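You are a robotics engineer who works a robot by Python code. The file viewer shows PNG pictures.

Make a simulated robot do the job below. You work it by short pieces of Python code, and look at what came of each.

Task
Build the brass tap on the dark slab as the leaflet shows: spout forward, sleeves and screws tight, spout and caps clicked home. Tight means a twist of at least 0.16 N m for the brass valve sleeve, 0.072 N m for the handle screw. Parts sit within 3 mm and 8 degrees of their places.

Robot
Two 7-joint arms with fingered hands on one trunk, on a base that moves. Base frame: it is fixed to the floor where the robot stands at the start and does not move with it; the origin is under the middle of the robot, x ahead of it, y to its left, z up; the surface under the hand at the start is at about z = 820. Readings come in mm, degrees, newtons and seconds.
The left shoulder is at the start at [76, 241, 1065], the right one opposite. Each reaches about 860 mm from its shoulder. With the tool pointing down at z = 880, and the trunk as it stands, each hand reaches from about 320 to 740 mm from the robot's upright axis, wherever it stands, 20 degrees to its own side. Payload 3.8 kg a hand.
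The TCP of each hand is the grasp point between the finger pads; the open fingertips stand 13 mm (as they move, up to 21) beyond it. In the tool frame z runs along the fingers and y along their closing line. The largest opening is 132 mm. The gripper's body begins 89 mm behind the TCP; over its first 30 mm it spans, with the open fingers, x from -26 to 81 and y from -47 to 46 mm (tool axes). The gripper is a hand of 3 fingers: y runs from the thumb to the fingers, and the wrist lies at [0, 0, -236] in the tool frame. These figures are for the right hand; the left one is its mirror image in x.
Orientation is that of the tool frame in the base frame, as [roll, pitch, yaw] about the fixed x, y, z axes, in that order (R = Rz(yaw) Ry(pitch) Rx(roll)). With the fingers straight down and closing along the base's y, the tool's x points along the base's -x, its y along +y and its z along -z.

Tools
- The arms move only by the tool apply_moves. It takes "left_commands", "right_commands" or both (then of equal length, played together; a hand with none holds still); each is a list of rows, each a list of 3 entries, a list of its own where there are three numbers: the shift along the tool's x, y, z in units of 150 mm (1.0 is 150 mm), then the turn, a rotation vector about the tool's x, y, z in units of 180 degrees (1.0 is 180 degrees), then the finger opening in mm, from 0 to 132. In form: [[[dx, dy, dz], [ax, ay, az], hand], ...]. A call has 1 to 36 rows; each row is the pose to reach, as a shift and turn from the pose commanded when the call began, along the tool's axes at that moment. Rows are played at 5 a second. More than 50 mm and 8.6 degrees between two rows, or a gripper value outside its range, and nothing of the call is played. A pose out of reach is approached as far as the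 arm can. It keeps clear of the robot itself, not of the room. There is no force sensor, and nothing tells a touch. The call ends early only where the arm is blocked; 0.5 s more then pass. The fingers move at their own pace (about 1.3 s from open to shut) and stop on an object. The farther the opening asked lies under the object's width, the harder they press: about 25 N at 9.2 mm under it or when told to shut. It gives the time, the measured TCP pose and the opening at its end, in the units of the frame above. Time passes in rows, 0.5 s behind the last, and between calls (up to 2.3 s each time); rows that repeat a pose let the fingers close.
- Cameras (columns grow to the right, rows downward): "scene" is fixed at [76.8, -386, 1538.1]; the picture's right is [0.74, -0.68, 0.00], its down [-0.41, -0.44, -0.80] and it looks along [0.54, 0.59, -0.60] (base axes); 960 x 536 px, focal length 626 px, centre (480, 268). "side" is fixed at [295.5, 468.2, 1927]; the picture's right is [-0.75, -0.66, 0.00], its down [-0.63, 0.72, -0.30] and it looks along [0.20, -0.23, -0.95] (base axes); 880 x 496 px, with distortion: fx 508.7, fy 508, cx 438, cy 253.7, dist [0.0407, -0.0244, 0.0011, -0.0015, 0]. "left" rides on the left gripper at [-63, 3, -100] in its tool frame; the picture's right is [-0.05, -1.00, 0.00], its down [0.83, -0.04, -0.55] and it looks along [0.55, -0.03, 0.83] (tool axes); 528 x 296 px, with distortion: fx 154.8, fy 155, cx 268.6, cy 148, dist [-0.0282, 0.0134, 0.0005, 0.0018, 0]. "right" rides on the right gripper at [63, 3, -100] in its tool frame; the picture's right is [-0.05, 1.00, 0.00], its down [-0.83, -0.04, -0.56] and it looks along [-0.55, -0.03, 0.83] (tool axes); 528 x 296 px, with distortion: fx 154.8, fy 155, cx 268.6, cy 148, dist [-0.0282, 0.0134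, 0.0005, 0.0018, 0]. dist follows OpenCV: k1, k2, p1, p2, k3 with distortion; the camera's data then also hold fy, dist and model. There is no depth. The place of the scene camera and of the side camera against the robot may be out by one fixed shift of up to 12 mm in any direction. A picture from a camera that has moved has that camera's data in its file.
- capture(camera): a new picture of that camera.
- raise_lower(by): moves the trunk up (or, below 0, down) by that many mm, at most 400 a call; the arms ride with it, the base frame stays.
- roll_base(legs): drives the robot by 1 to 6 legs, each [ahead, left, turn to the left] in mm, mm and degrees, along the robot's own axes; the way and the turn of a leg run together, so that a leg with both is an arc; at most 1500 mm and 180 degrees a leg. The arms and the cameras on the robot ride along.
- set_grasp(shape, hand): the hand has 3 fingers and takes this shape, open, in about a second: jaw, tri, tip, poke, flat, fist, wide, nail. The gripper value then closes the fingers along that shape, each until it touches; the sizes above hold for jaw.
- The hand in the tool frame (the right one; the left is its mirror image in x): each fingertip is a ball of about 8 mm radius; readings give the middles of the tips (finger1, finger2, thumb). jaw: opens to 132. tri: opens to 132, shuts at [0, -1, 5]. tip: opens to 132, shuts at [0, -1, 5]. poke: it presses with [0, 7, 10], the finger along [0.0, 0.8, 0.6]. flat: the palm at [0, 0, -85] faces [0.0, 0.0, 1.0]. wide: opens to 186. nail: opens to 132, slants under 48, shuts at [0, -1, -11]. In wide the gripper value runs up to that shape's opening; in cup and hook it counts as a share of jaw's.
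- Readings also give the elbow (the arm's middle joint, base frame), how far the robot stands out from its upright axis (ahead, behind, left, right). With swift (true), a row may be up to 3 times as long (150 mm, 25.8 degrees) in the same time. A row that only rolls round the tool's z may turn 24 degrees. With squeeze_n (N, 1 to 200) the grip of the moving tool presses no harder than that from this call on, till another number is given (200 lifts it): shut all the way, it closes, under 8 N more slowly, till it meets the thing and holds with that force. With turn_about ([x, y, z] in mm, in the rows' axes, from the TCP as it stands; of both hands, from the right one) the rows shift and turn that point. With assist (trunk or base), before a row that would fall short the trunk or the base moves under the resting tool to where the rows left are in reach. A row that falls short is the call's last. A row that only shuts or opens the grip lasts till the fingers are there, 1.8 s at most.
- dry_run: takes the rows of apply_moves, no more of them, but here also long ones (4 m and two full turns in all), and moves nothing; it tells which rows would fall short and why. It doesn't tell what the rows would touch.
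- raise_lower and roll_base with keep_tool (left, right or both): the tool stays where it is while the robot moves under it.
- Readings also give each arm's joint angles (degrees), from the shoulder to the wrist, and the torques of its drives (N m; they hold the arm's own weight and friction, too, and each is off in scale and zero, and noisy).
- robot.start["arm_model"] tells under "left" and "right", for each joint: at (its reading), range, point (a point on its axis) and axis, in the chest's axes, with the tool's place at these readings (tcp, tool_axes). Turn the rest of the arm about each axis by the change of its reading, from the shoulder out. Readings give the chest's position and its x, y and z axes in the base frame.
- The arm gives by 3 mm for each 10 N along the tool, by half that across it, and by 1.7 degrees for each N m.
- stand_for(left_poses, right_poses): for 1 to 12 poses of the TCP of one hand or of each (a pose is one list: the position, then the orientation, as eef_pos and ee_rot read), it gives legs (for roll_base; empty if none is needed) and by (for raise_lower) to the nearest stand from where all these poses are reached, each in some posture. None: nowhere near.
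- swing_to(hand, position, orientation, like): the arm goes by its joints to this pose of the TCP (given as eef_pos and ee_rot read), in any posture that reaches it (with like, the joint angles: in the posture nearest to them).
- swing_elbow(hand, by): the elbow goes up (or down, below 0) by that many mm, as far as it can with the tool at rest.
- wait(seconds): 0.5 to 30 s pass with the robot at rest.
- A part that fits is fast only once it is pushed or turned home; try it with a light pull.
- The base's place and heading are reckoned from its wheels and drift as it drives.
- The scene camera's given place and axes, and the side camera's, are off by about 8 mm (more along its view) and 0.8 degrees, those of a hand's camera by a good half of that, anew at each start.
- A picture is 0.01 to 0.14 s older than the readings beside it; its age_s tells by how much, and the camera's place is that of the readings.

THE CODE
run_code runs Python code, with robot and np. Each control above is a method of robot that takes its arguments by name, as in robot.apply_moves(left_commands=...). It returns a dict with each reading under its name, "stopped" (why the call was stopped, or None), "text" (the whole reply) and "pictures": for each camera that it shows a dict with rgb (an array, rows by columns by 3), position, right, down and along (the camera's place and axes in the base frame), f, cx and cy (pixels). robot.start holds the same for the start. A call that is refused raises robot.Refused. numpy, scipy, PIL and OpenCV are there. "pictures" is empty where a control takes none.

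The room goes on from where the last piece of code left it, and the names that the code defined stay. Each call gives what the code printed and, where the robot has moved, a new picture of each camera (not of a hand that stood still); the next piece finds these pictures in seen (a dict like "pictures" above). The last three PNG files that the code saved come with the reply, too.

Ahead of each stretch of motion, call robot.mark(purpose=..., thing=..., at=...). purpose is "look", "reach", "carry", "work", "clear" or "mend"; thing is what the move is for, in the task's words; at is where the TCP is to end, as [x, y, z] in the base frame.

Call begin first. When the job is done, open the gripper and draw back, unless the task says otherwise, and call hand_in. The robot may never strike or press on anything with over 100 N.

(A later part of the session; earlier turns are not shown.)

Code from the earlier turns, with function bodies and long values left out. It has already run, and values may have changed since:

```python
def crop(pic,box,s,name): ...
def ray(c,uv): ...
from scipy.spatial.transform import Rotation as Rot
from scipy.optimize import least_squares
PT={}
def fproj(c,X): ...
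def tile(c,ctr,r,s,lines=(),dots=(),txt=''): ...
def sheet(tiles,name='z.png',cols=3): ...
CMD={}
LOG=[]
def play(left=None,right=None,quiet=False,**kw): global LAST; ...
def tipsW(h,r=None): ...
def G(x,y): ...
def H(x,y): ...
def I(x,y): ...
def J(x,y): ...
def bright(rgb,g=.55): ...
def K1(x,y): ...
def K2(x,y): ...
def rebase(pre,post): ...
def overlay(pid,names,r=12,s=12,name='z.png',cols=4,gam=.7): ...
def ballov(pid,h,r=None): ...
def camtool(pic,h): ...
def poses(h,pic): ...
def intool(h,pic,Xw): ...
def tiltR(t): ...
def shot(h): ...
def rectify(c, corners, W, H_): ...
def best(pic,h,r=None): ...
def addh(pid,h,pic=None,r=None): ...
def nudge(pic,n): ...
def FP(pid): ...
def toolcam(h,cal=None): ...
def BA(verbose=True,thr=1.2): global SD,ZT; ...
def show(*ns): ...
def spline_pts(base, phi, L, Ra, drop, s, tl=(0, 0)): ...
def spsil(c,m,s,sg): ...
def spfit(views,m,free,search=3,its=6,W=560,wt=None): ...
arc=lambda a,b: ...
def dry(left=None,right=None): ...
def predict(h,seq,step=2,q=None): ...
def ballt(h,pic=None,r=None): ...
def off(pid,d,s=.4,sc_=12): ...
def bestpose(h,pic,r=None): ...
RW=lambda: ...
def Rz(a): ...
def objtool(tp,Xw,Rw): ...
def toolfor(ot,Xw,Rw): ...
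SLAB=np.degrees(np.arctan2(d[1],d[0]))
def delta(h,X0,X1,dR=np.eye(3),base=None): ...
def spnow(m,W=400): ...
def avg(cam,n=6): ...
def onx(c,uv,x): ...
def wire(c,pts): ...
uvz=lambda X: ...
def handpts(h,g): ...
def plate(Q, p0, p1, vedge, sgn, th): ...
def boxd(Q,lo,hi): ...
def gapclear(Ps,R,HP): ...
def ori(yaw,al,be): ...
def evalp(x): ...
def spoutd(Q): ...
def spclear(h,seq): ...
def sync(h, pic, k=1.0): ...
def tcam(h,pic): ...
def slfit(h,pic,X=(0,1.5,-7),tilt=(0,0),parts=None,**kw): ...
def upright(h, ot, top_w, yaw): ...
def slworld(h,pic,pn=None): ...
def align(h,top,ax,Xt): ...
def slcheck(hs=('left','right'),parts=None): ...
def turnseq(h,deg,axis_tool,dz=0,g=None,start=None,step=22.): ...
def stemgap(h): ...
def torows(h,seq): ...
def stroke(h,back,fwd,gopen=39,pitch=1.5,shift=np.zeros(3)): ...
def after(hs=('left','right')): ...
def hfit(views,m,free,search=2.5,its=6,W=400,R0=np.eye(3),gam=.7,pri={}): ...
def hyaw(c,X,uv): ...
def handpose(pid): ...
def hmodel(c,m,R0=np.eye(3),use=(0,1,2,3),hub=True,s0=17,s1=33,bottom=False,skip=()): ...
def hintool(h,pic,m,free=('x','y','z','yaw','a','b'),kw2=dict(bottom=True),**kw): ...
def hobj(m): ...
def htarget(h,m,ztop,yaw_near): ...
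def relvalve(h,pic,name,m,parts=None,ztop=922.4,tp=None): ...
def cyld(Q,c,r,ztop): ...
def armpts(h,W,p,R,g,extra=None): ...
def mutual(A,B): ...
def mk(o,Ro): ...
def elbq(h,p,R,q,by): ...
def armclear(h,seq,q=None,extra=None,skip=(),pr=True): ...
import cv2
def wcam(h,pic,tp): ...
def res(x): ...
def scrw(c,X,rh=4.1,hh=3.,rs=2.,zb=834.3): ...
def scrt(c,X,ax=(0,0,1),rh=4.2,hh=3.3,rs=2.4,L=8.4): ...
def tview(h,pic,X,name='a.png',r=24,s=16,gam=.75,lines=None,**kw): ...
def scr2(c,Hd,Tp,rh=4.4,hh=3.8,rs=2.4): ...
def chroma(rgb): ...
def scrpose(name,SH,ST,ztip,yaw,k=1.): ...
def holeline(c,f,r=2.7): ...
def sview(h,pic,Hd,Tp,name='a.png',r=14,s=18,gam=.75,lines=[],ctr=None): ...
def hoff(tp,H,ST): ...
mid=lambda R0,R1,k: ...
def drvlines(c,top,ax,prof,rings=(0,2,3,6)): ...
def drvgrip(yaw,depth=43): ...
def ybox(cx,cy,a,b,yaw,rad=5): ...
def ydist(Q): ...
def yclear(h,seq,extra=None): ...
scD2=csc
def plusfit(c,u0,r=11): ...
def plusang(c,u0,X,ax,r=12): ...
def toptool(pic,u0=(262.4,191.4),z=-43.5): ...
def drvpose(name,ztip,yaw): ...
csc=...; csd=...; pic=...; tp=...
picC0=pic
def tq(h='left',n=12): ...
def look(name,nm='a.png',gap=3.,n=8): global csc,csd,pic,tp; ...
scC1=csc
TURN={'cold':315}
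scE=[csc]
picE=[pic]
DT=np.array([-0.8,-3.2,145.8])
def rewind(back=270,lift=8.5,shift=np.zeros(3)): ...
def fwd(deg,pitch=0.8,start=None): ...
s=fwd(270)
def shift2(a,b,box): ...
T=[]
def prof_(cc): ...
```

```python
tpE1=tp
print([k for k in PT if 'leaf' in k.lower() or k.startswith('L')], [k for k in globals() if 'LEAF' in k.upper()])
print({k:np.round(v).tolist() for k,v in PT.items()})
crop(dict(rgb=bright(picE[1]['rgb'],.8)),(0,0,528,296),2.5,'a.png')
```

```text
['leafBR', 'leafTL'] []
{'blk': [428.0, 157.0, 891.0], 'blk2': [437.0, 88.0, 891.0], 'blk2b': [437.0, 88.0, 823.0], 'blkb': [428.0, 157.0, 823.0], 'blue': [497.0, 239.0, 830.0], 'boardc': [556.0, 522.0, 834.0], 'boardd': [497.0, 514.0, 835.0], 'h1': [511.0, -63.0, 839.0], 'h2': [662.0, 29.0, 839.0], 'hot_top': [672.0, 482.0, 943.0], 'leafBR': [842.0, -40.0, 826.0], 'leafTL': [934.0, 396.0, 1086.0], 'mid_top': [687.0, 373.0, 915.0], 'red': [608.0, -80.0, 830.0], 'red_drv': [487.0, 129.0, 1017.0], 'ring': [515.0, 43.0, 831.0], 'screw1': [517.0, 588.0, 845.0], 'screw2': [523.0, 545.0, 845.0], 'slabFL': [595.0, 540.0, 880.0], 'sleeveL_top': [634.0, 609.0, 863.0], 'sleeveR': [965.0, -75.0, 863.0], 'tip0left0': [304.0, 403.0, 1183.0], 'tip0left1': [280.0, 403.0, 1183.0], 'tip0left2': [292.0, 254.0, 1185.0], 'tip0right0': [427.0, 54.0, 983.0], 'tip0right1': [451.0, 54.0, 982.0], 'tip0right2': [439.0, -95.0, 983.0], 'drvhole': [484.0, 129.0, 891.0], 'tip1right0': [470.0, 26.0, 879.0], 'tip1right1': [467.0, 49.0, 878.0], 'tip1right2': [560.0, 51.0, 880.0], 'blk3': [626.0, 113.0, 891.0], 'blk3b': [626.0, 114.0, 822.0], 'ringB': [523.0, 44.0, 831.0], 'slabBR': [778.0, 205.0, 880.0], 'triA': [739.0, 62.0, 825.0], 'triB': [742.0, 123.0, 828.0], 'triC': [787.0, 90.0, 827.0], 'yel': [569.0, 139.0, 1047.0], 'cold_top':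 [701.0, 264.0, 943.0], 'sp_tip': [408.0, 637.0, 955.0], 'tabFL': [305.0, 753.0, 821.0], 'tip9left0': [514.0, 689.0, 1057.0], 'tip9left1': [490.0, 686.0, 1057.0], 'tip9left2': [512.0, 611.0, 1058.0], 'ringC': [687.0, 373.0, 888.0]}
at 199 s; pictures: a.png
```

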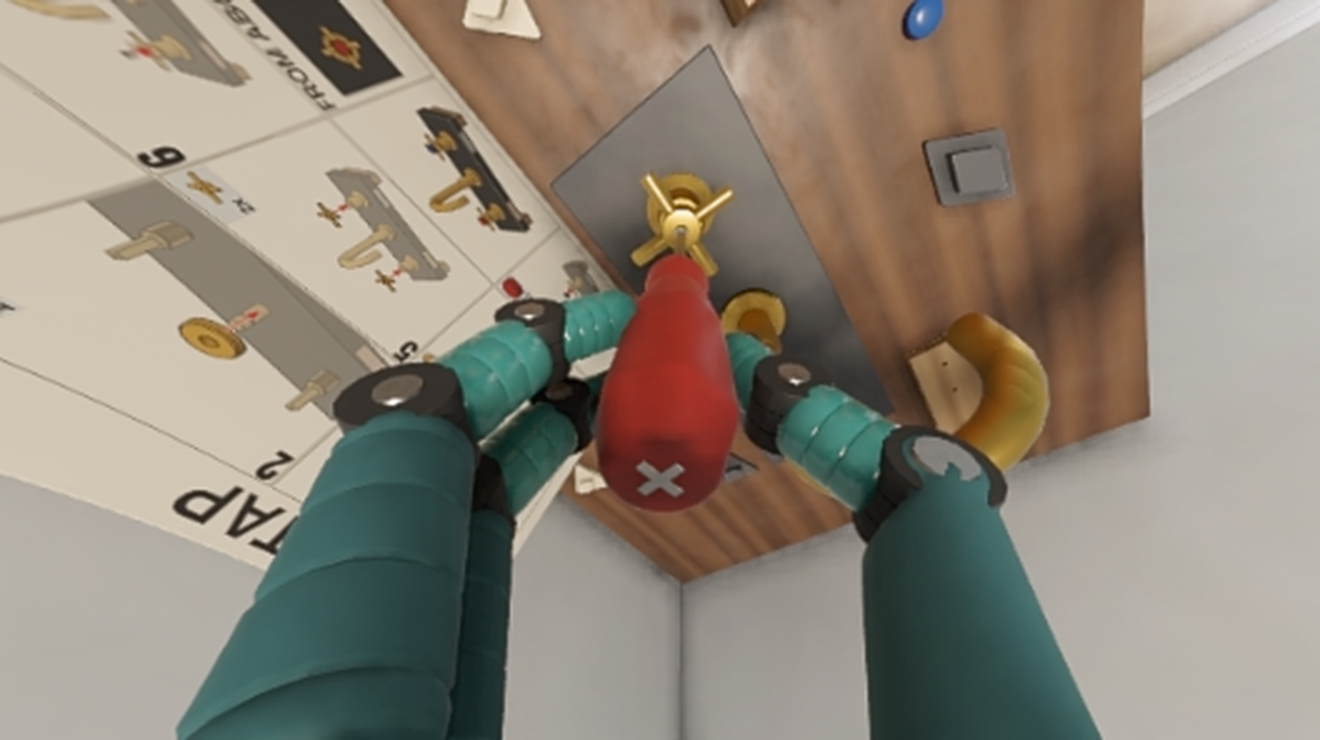

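```python
ey=np.array([np.cos(np.radians(SLAB)),np.sin(np.radians(SLAB)),0]); ex_=np.array([ey[1],-ey[0],0])
LN=np.cross(ey,PT['leafTL']-PT['leafBR']); LN/=np.linalg.norm(LN)
def envX(c,uv):
    o,v=ray(c,uv); best_=None
    cands=[]
    if v[2]<0:
        X=o+v*(821.5-o[2])/v[2]; d=X-PT['tabFL']
        if d@ex_>3 and d@ey<-3 and d@ex_<640: cands.append((np.linalg.norm(X-o),X))
        X=o+v*(880.4-o[2])/v[2]; a=(X-PT['slabFL'])@ex_; b=(X-PT['slabFL'])@ey; A=(PT['slabBR']-PT['slabFL'])@ex_; B=(PT['slabBR']-PT['slabFL'])@ey
        if -4<a<A+4 and B-4<b<4: cands.append((np.linalg.norm(X-o),X))
    t=((PT['leafBR']-o)@LN)/(v@LN)
    if t>0:
        X=o+t*v
        if 822<X[2]<1086 and (X-PT['leafBR'])@ey>0 and (X-PT['leafTL'])@ey<0: cands.append((t,X))
    return min(cands,key=lambda a:a[0])[1] if cands else None
def relpose(h,pA,tA,pB,show_=False):
    cA=wcam(h,pA,tA); gA=cv2.cvtColor(pA['rgb'],cv2.COLOR_RGB2GRAY); gB=cv2.cvtColor(pB['rgb'],cv2.COLOR_RGB2GRAY)
    f=pA['rgb'].astype(int); bad=((f[...,1]>f[...,0]+8)|((f[...,0]>1.8*f[...,1])&(f[...,0]>70))|((f[...,2]<.42*f[...,0])&(f[...,1]>.65*f[...,0]))).astype(np.uint8)
    poly=np.array([[60,296],[125,150],[205,112],[255,98],[290,98],[335,135],[410,170],[450,296]]); cv2.fillPoly(bad,[poly],1)
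    bad=cv2.dilate(cv2.morphologyEx(bad,cv2.MORPH_OPEN,np.ones((3,3))),np.ones((11,11)))
    u0=cv2.goodFeaturesToTrack(gA,300,.01,5,mask=(1-bad)*255)[:,0]; X=[envX(cA,u) for u in u0]; k=[i for i,x in enumerate(X) if x is not None]; u0=u0[k]; X=np.array([X[i] for i in k])
    u1,st_,er=cv2.calcOpticalFlowPyrLK(gA,gB,u0[:,None].copy(),None,winSize=(13,13),maxLevel=2,criteria=(3,50,.001)); u1=u1[:,0]
    res=lambda x:(fproj(wcam(h,pB,(tA[0]+x[:3],Rot.from_rotvec(np.radians(x[3:])).as_matrix()@tA[1])),X)-u1).ravel()
    rs=least_squares(res,np.zeros(6),loss='cauchy',f_scale=.08); s=1.48*np.median(np.abs(rs.fun)); sdv=s*np.sqrt(np.diag(np.linalg.inv(rs.jac.T@rs.jac)))
    print(len(u0),'feat; d',rs.x,'sd',sdv,'res',round(s,3)); return rs.x
x=relpose('left',picE[0],tpE1,picE[1])
print(shift2(picE[0],picE[1],(255,96,290,116)),shift2(picE[0],picE[1],(248,178,280,208)))
```

```text
115 feat; d [-0.2   1.01 -0.27 -0.2  -0.09 -0.03] sd [0.04 0.02 0.02 0.   0.01 0.  ] res 0.038
(array([ 0.14, -0.19], dtype=float32), 0.9988566215753523) (array([1.25, 0.28], dtype=float32), 0.9896483453360393)
at 199 s; pictures: none, as the robot has not moved
```

```python
s=rewind(lift=11.5)[:-3]
robot.mark(purpose='work',thing='drive the cold handle screw (lift out and wind back)',at=s[-1][0].tolist())
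r=play(left=s)
look('cold_top',gap=3,n=16); scF=csc; sdF=csd; picF=pic
T=[tile(dict(cc,rgb=bright(cc['rgb'],.8)),(487,223),7,26) for cc in (scD2,scF)]+[tile(dict(pc,rgb=bright(pc['rgb'],.9)),(272,90),7,26) for pc in (picC0,picF)]
for cc in (scD2,scF): print(*prof_(cc))
sheet(T,'b.png',4)
```

```text
left t=202.3 p=[ 703.1  261.  1105.4] err=[ 0.81 -0.85  0.2 ] rerr=[0.03, -0.14, 0.1] w=18.5 elb=[480.8, 451.2, 1297.8]
   q=[158.1, 58.7, -105.8, 82.6, -50.7, 94.9, 104.2] tips=[[-12.8, 19.5, 5.0], [13.2, 14.5, 4.7], [0.1, -16.2, 4.3]]
   tq=[12.86, 0.47, 5.09, -2.99, 0.04, -0.03, 0.05]
handle in tool [ -0.51  -2.72 157.68] tip z 959.28
[169. 166. 122.  89. 133. 103. 131. 126.  85. 118. 224. 129.] [156. 155. 112.  79. 121.  88. 113. 100.  50.  74. 173.  57.]
[116. 142.  85.  64. 101.  85.  75.  75.  70.  95. 169. 112.] [103. 131.  76.  55.  88.  68.  53.  45.  28.  38.  97.  27.]
at 202 s; pictures: scene, left, side, a.png, b.png
```

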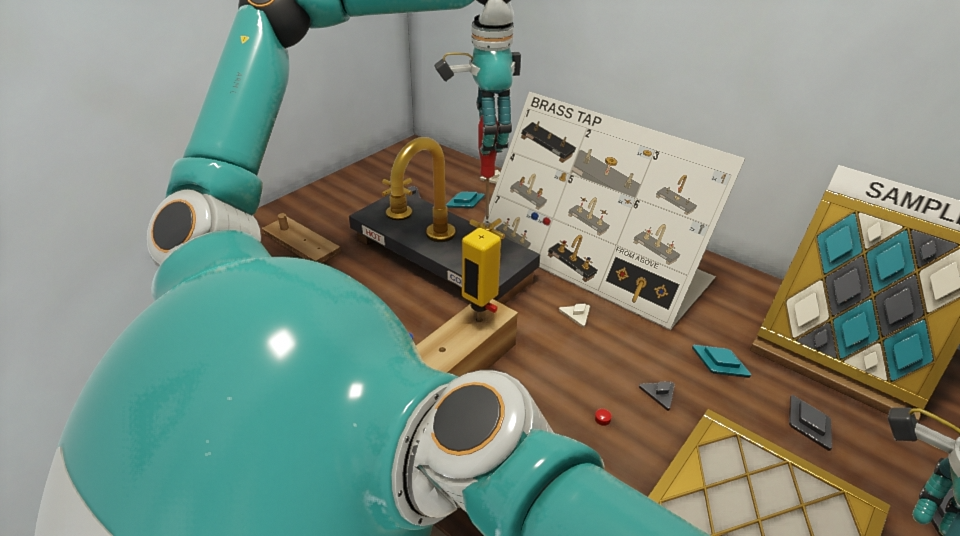

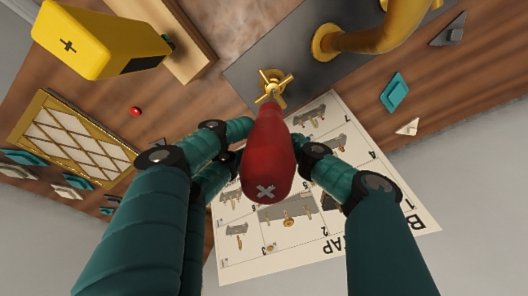

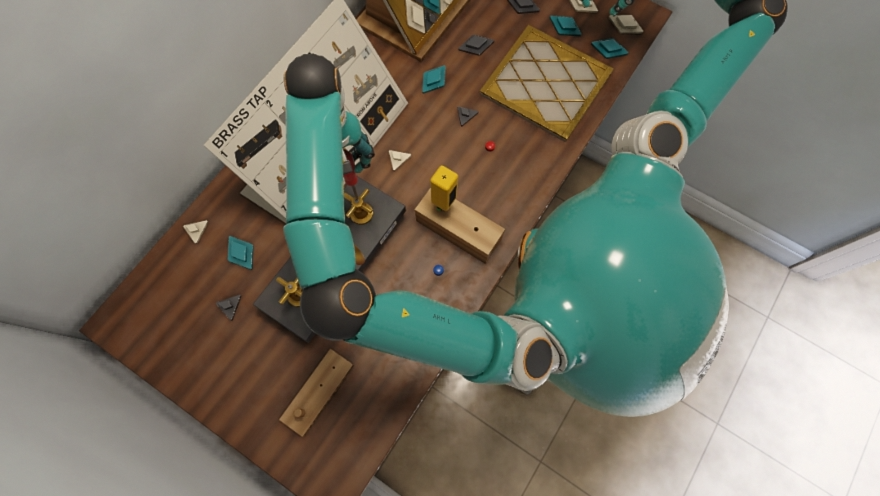

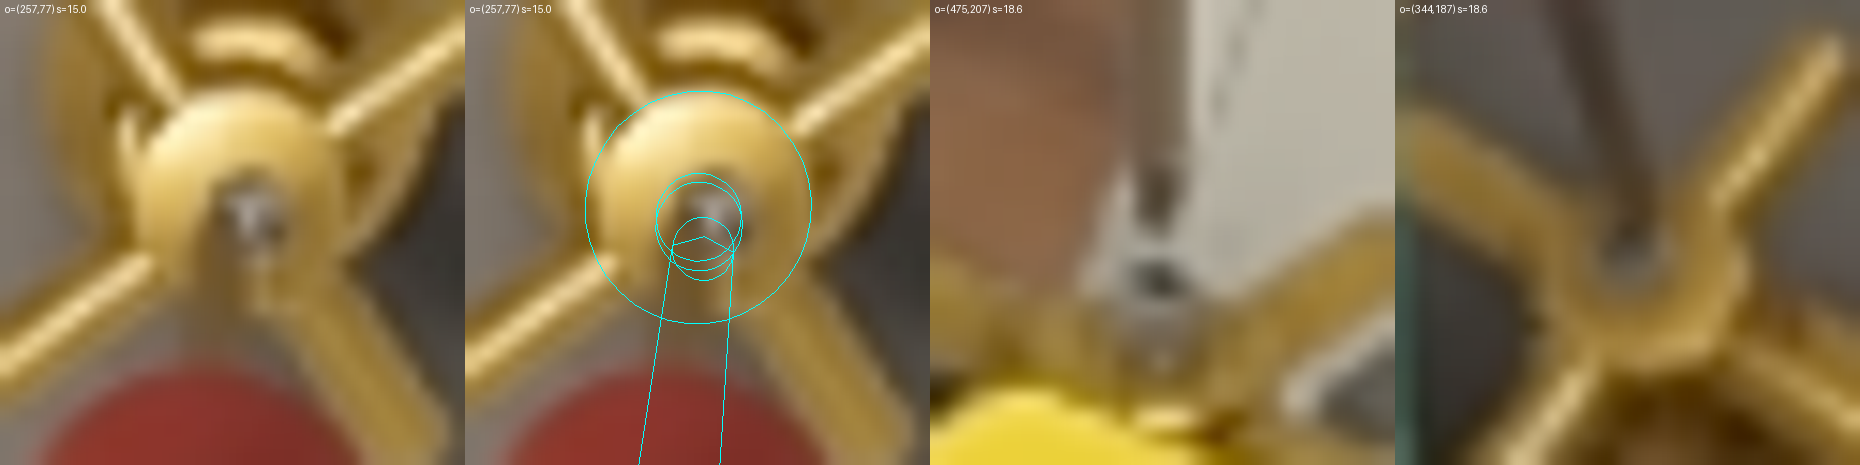

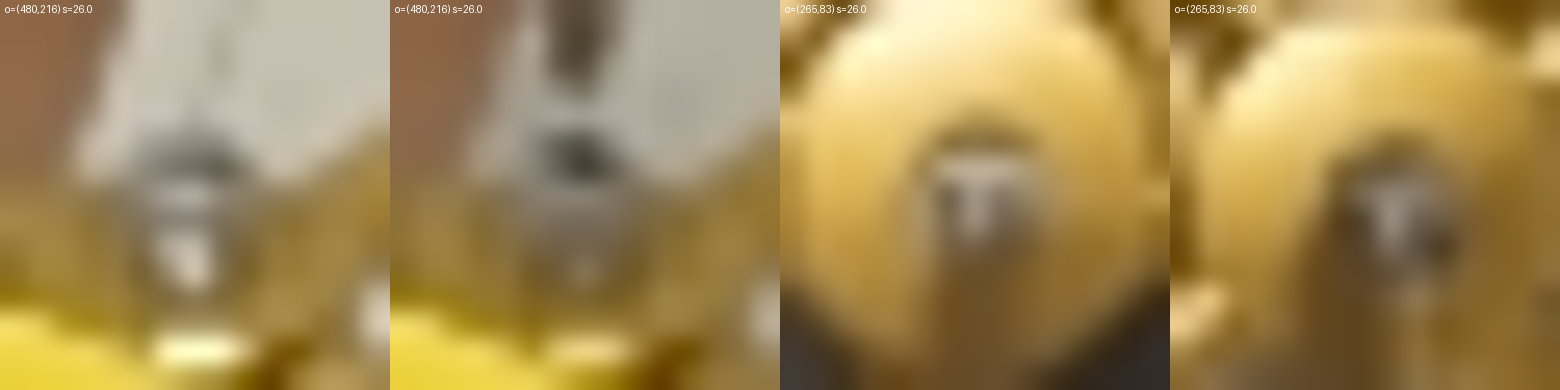

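```python
DT=np.array([-1.2,-1.0,145.8]); DTp=np.array([-2.0,2.6,-43.5])
p,R=CMD['left']; sd_=R@np.array([0.3,-2.5,0]); tgt=p+np.r_[sd_[:2],-14.2]
robot.mark(purpose='work',thing='set the screwdriver into the cold handle screw',at=tgt.tolist())
r=play(left=[(p+np.r_[sd_[:2],-z],R,0) for z in (2.5,6.5,10,12.5,14.2)])
look('cold_top',gap=3,n=12); scG=csc; picG=pic; tpG=tp
print(*prof_(csc))
```

```text
left t=203.8 p=[ 706.3  263.5 1097.1] err=[ 2.47 -0.34  6.1 ] rerr=[-0.12, -0.39, -0.2] w=18.4 elb=[481.6, 456.9, 1294.6]
   q=[157.2, 59.4, -105.8, 83.9, -51.5, 93.5, 104.0] tips=[[-12.8, 19.5, 5.0], [12.7, 14.4, 4.1], [0.1, -16.2, 4.3]]
   tq=[8.02, -0.36, 2.51, -1.52, -0.02, 0.06, 0.0]
handle in tool [ -1.86   0.07 149.26] tip z 950.86
[ 79.  76.  70.  65.  88.  70.  66.  70.  67.  94. 174. 113.] [ 61.  60.  54.  50.  72.  51.  43.  40.  26.  38. 102.  28.]
at 204 s; pictures: scene, left, side, a.png
```

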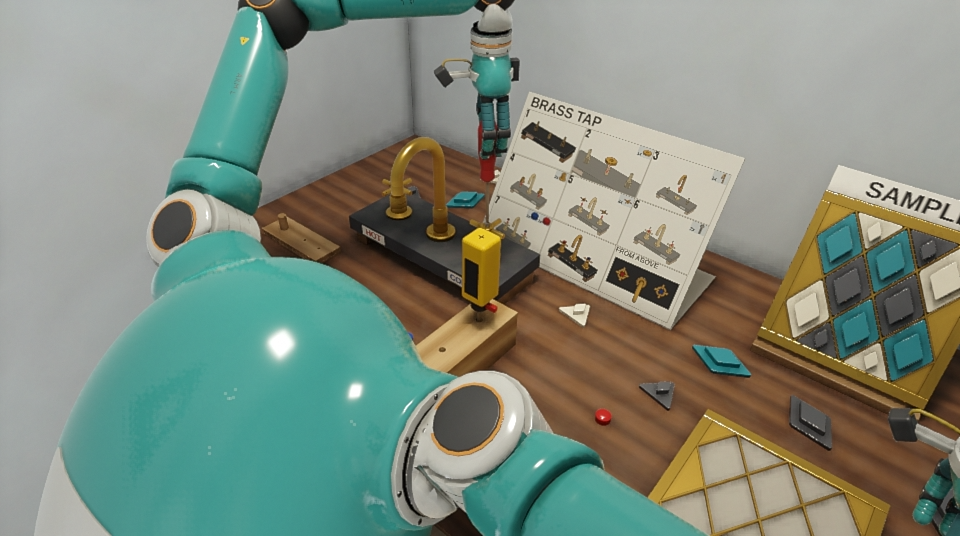

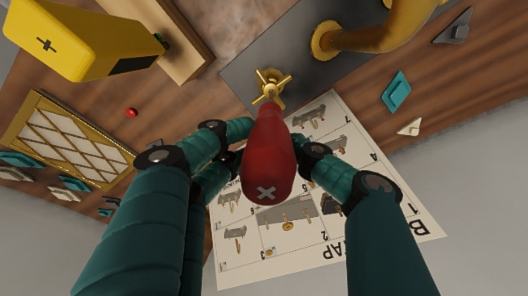

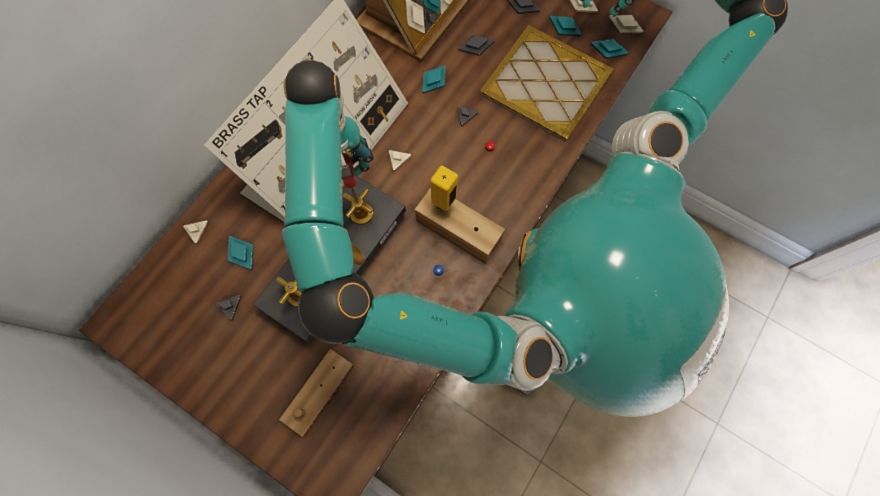

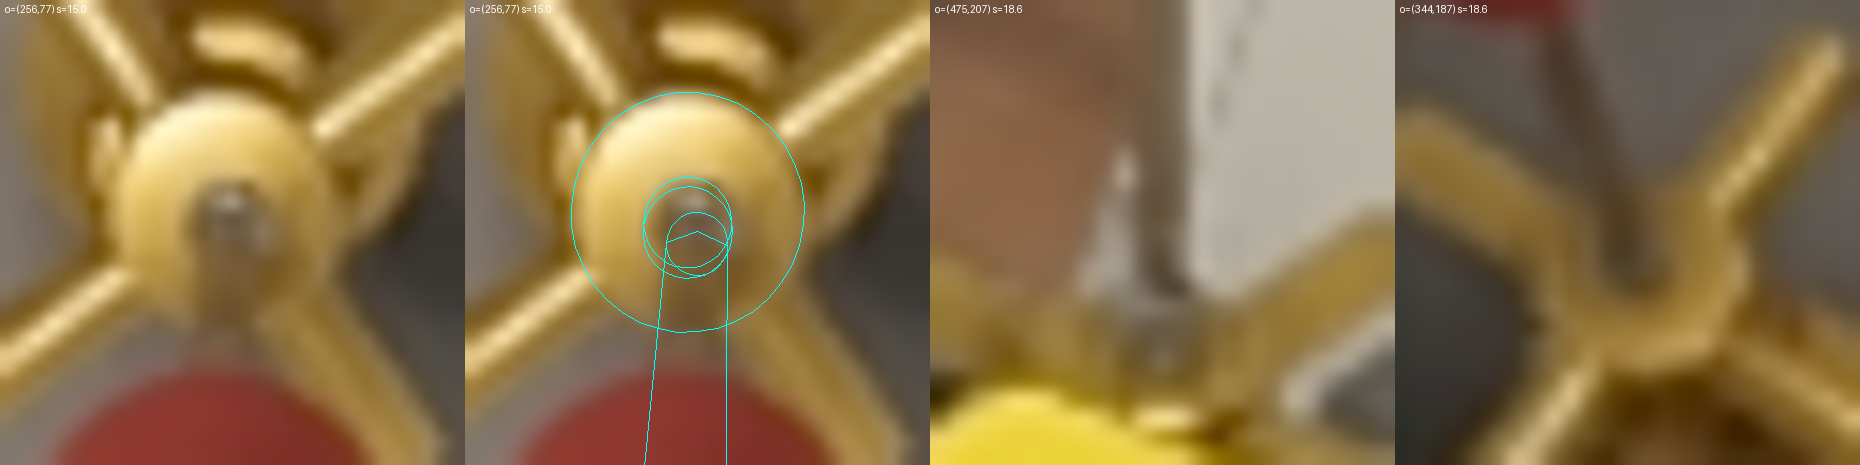

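```python
DT=np.array([-1.6,-0.6,145.8])
s=fwd(270)
robot.mark(purpose='work',thing='drive the cold handle screw',at=s[-1][0].tolist())
r=play(left=s); TURN['cold']+=270
look('cold_top',gap=2.4,n=12); scE.append(csc); picE.append(pic)
print(*prof_(csc))
x=relpose('left',picE[1],tpE1,picE[2])
print(shift2(picE[1],picE[2],(255,96,290,116)),shift2(picE[1],picE[2],(248,178,280,208)))
T=[tile(dict(cc,rgb=bright(cc['rgb'],.8)),(487,224),7,26) for cc in (scD2,scE[0],scE[1],scE[2])]
sheet(T,'b.png',4)
```

```text
left t=206.8 p=[ 704.3  264.7 1095.6] err=[ 0.19 -1.54  5.2 ] rerr=[0.15, -0.33, 0.3] w=18.8 elb=[517.7, 475.5, 1231.0]
   q=[138.2, 59.6, -75.2, 84.0, -66.0, 107.5, -156.9] tips=[[-12.8, 19.5, 5.0], [12.7, 14.4, 4.1], [0.1, -16.2, 4.3]]
   tq=[8.64, 1.02, 2.96, -0.52, -0.08, 0.21, 0.0]
handle in tool [ -0.67   0.24 147.85] tip z 949.44
[ 72.  66.  64.  60. 104.  80.  76. 105.  72. 108. 209. 123.] [ 56.  52.  53.  50.  93.  66.  56.  77.  35.  58. 146.  43.]
117 feat; d [-2.18  1.25 -0.94  0.22 -0.17  0.32] sd [0.12 0.08 0.06 0.01 0.02 0.02] res 0.09
(array([-0.8 , -0.16], dtype=float32), 0.9973708504251647) (array([1.44, 0.86], dtype=float32), 0.9710049523265657)
at 207 s; pictures: scene, left, side, a.png, b.png
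```

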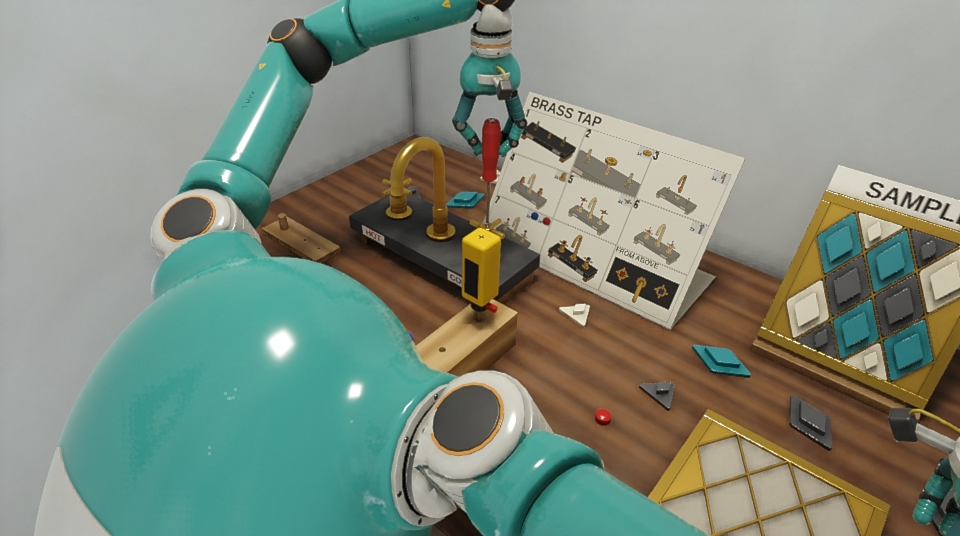

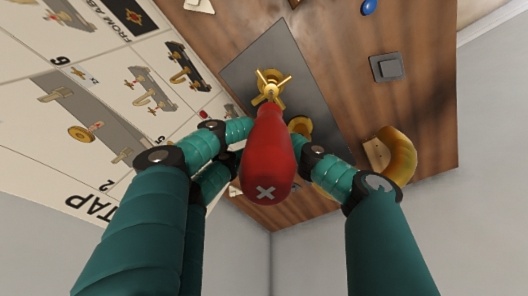

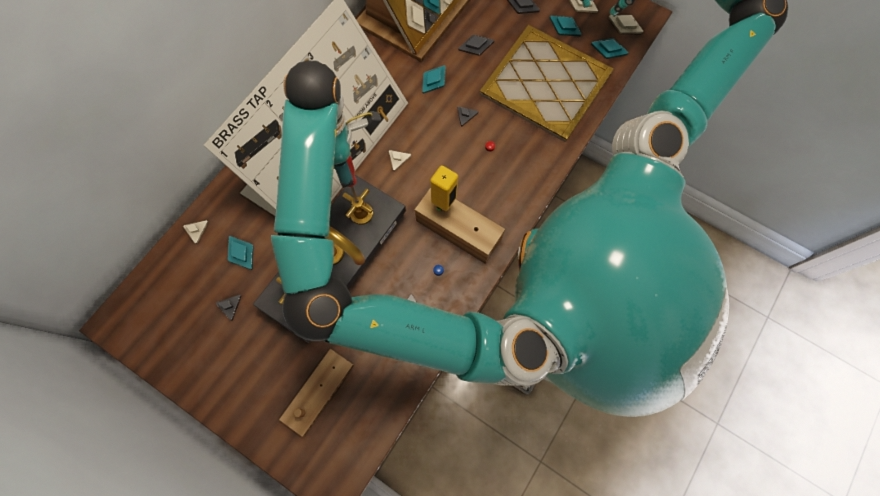

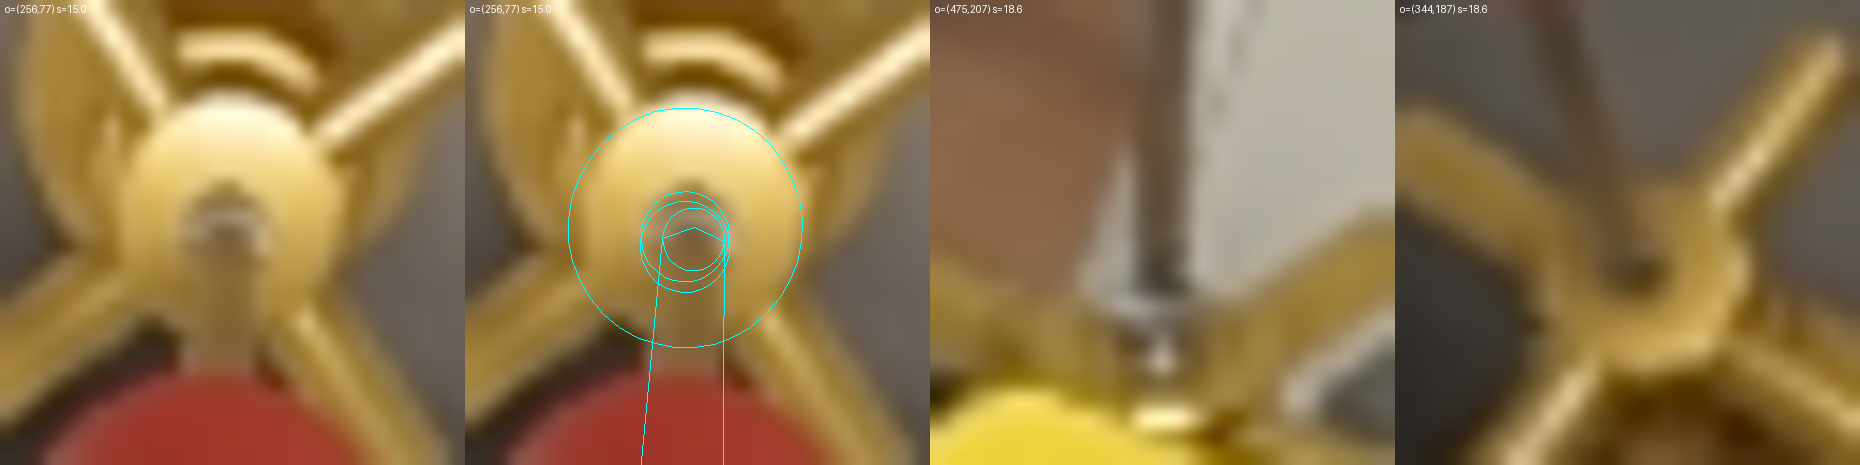

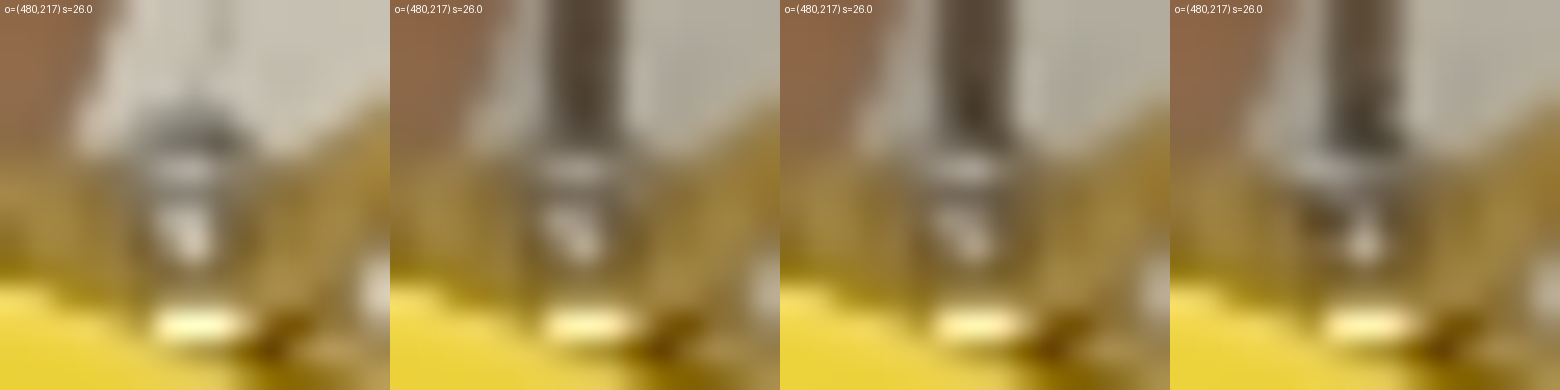

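```python
tpE=[None,tpE1,tp]
DT=np.array([-1.7,-0.3,145.8])
s=rewind(lift=11)
s[-1]=(s[-1][0]-[0,0,0.8],s[-1][1],0)
robot.mark(purpose='work',thing='drive the cold handle screw',at=s[-1][0].tolist())
r=play(left=s)
pic=avg('left',10); tp=bestpose('left',pic); picG2=pic
x=relpose('left',picG,tpG,pic)
print(shift2(picG,pic,(255,96,290,116)),shift2(picG,pic,(248,178,280,208)))
look('cold_top',gap=2.4,n=10); print(*prof_(csc))
```

```text
left t=210.9 p=[ 704.1  262.2 1097.5] err=[-0.18 -1.6   7.9 ] rerr=[-0.12, -0.39, 0.2] w=18.8 elb=[481.0, 456.8, 1293.8]
   q=[157.0, 59.2, -105.7, 83.6, -51.5, 93.6, 104.4] tips=[[-12.0, 20.3, 5.0], [11.7, 14.7, 5.3], [-0.2, -16.4, 4.3]]
   tq=[6.14, -1.3, 1.2, -0.4, -0.07, 0.07, 0.01]
81 feat; d [-0.53 -1.62  0.57 -0.04 -0.02  0.39] sd [0.37 0.15 0.13 0.02 0.07 0.01] res 0.148
(array([ 0.58, -1.31], dtype=float32), 0.9949882597949316) (array([-2.65,  2.31], dtype=float32), 0.98980437829659)
handle in tool [ -1.56  -1.12 149.88] tip z 951.48
[121. 127. 109.  61. 105.  75.  53.  69.  63.  92. 166. 112.] [109. 117. 100.  54.  96.  61.  32.  40.  22.  36.  95.  26.]
at 211 s; pictures: scene, left, side, a.png
```

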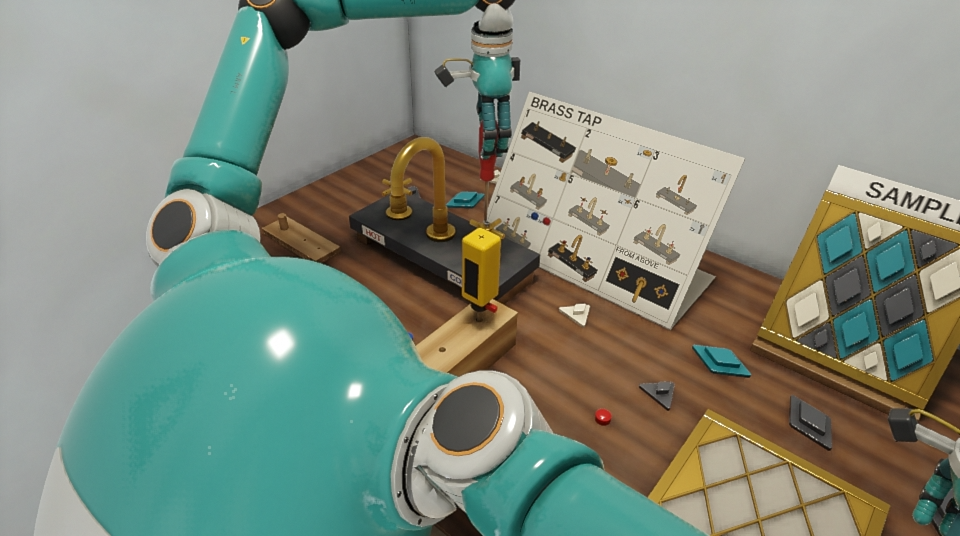

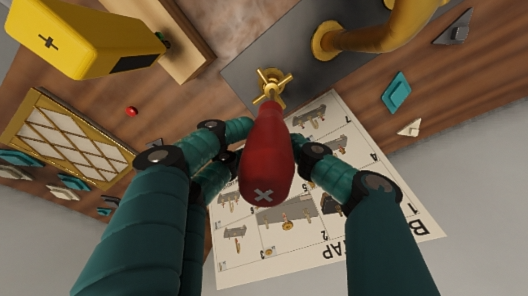

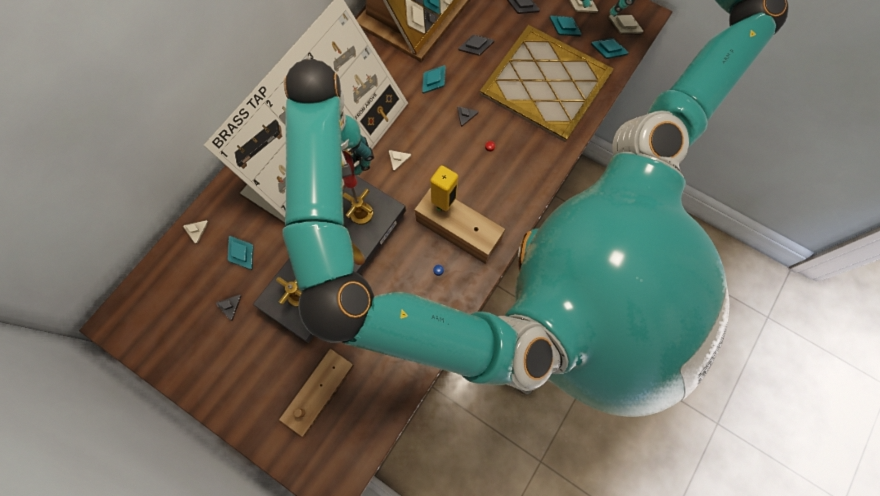

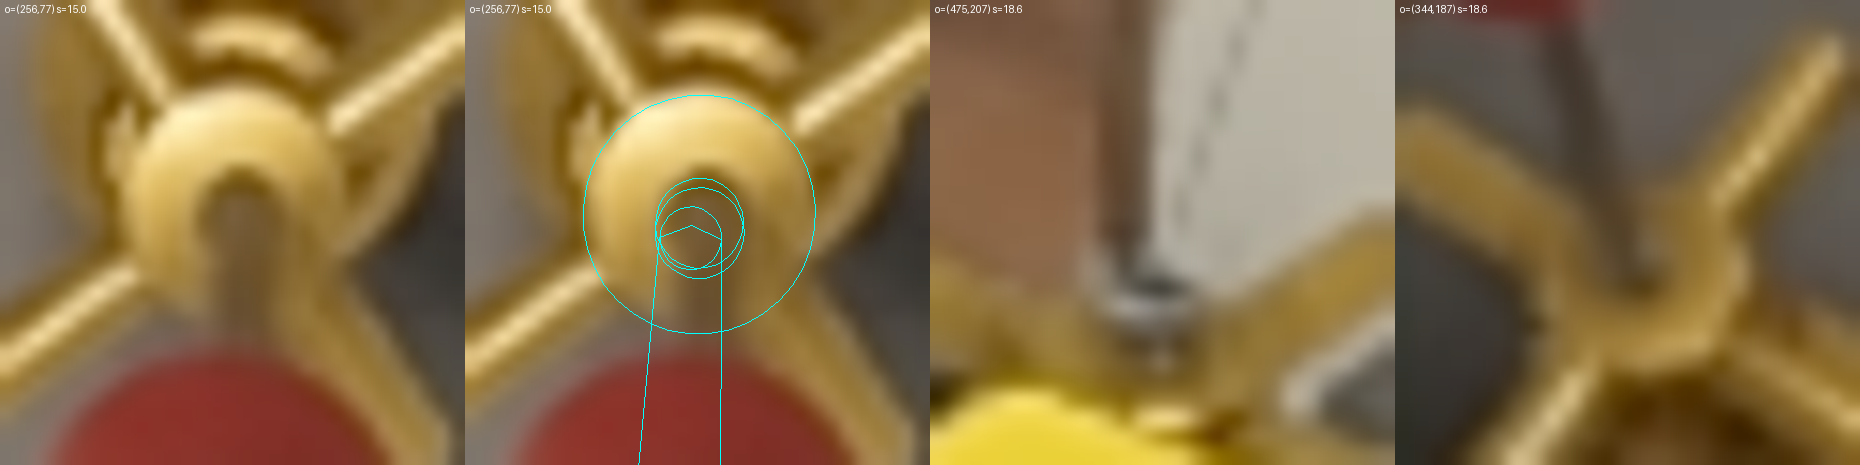

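```python
scH=csc
print('collar',shift2(scG,scH,(476,160,500,188)))
p,R=CMD['left']
robot.mark(purpose='mend',thing='lift the screwdriver off the rim of the cold screw',at=(p+[0,0,13]).tolist())
r=play(left=[(p+[0,0,z],R,0) for z in (5,10,13)],squeeze_n=200)
look('cold_top',gap=3,n=20); scI=csc; picI=pic; tpI=tp
T=[tile(dict(cc,rgb=bright(cc['rgb'],.8)),(487,222),8,22) for cc in (scD2,scF,scH,scI)]+[tile(dict(cc,rgb=bright(cc['rgb'],.8)),(356,200),8,22) for cc in (sdF,csd)]+[tile(dict(pc,rgb=bright(pc['rgb'],.9)),(272,91),8,22) for pc in (picF,picI)]
for cc in (scF,scI): print(*prof_(cc))
sheet(T,'b.png',4)
```

```text
collar (array([-0.06, -0.34], dtype=float32), 0.9893983913357612)
left t=211.8 p=[ 705.1  262.7 1101.2] err=[ 0.82 -1.1  -1.4 ] rerr=[0.14, 0.03, -0.0] w=18.9 elb=[483.6, 456.4, 1296.9]
   q=[157.2, 58.8, -105.5, 82.4, -51.2, 94.8, 103.9] tips=[[-12.0, 20.3, 5.0], [12.0, 13.9, 4.8], [-0.1, -16.3, 2.6]]
   tq=[12.75, 0.79, 5.08, -3.47, -0.04, 0.11, -0.06]
handle in tool [ -0.33  -0.87 153.55] tip z 955.15
[116. 142.  85.  64. 101.  85.  75.  75.  70.  95. 169. 112.] [103. 131.  76.  55.  88.  68.  53.  45.  28.  38.  97.  27.]
[139. 143. 125.  85. 116.  78.  51.  58.  62.  93. 171. 113.] [126. 132. 116.  78. 107.  62.  28.  26.  19.  37. 100.  27.]
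at 212 s; pictures: scene, left, side, a.png, b.png
```

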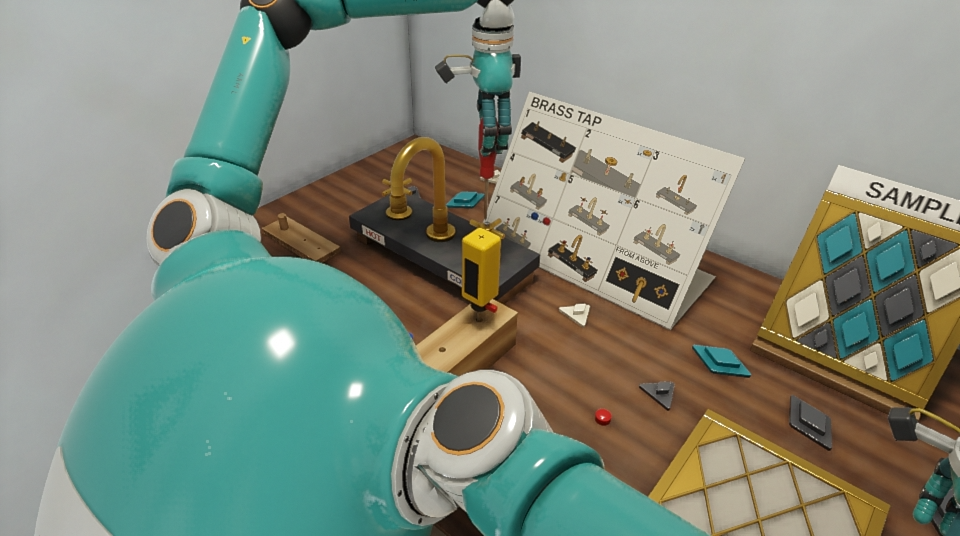

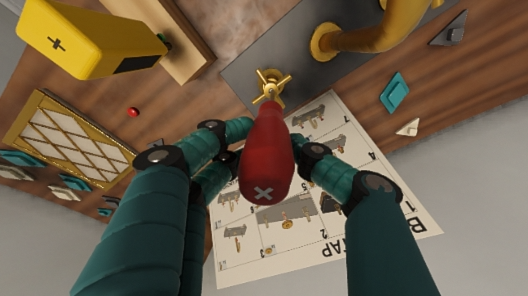

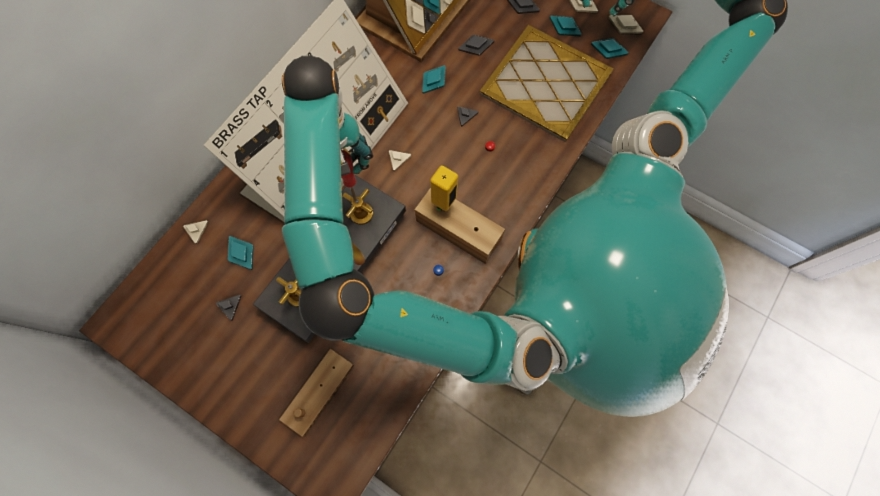

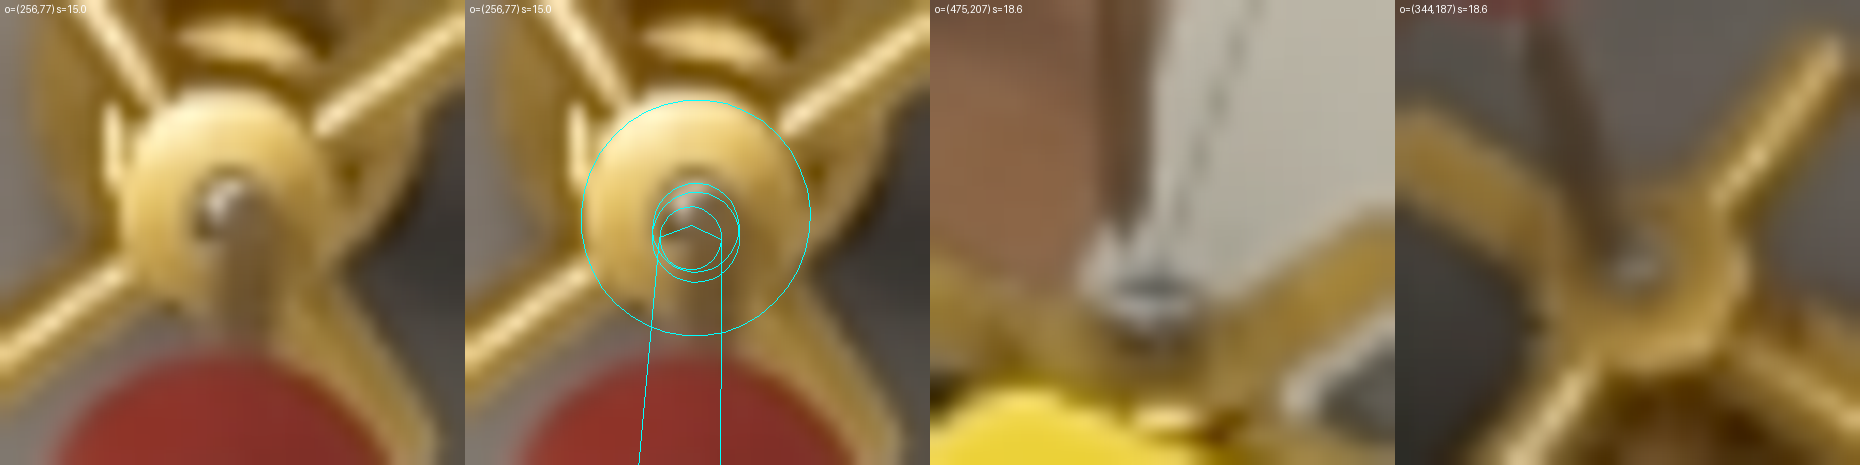

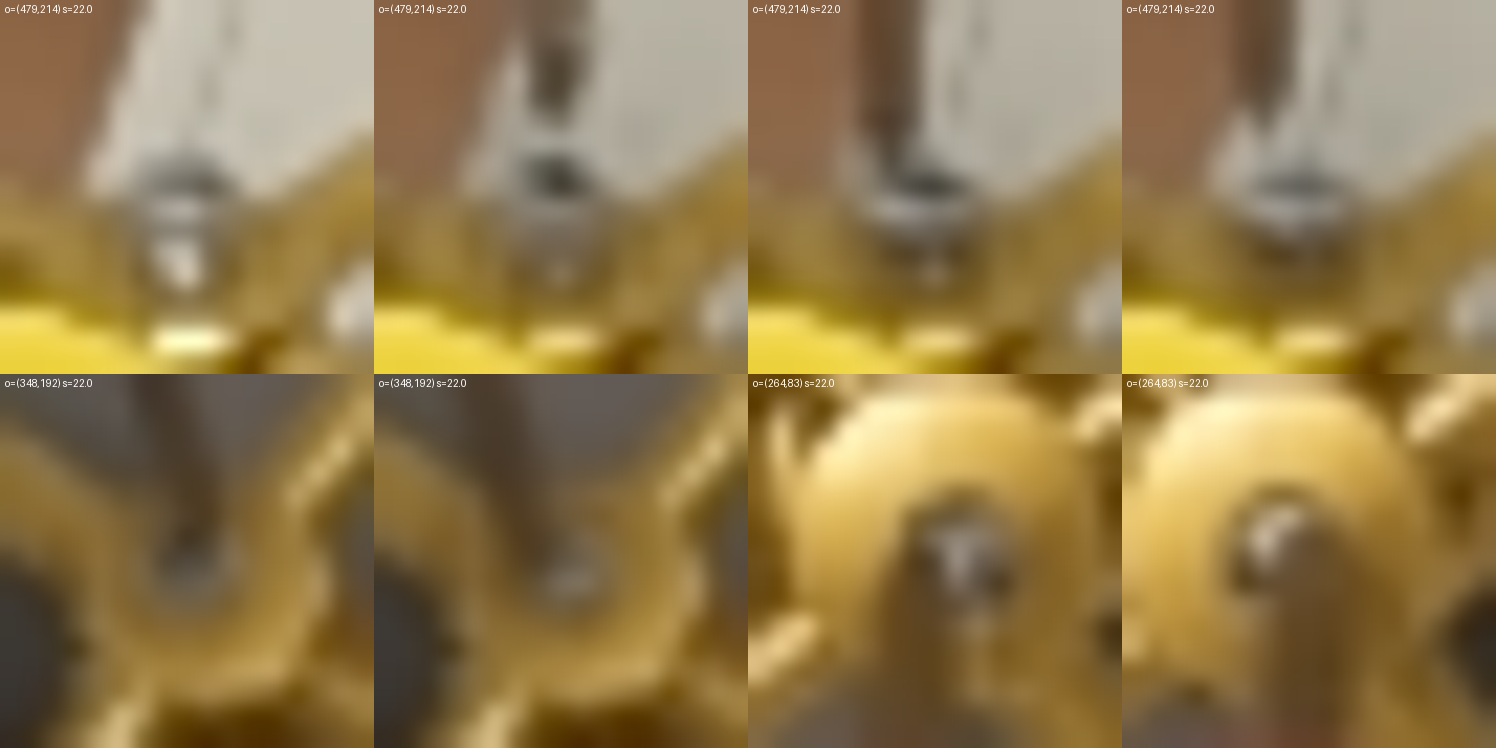

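```python
DT=np.array([-3.6,-3.5,145.3]); DTp=np.array([-1.3,3.9,-44])
p,R=CMD['left']; sd_=R@np.array([2.2,2.7,0]); tgt=p+np.r_[sd_[:2],-0.5]
robot.mark(purpose='mend',thing='centre the screwdriver over the cold screw',at=tgt.tolist())
r=play(left=[(p+(tgt-p)*.6,R,0),(tgt,R,0)])
look('cold_top',gap=2,n=14)
```

```text
left t=212.7 p=[ 705.9  259.5 1103. ] err=[ 1.13 -0.86  0.9 ] rerr=[0.14, 0.03, -0.0] w=18.9 elb=[483.1, 450.4, 1298.0]
   q=[157.2, 58.3, -105.4, 82.1, -51.1, 94.9, 104.1] tips=[[-12.0, 20.3, 5.0], [12.0, 13.9, 4.8], [-0.1, -16.3, 2.6]]
   tq=[12.87, 1.32, 5.19, -3.01, 0.03, 0.08, 0.03]
handle in tool [ -2.3   -2.92 154.68] tip z 956.78
at 213 s; pictures: scene, left, side, a.png
```

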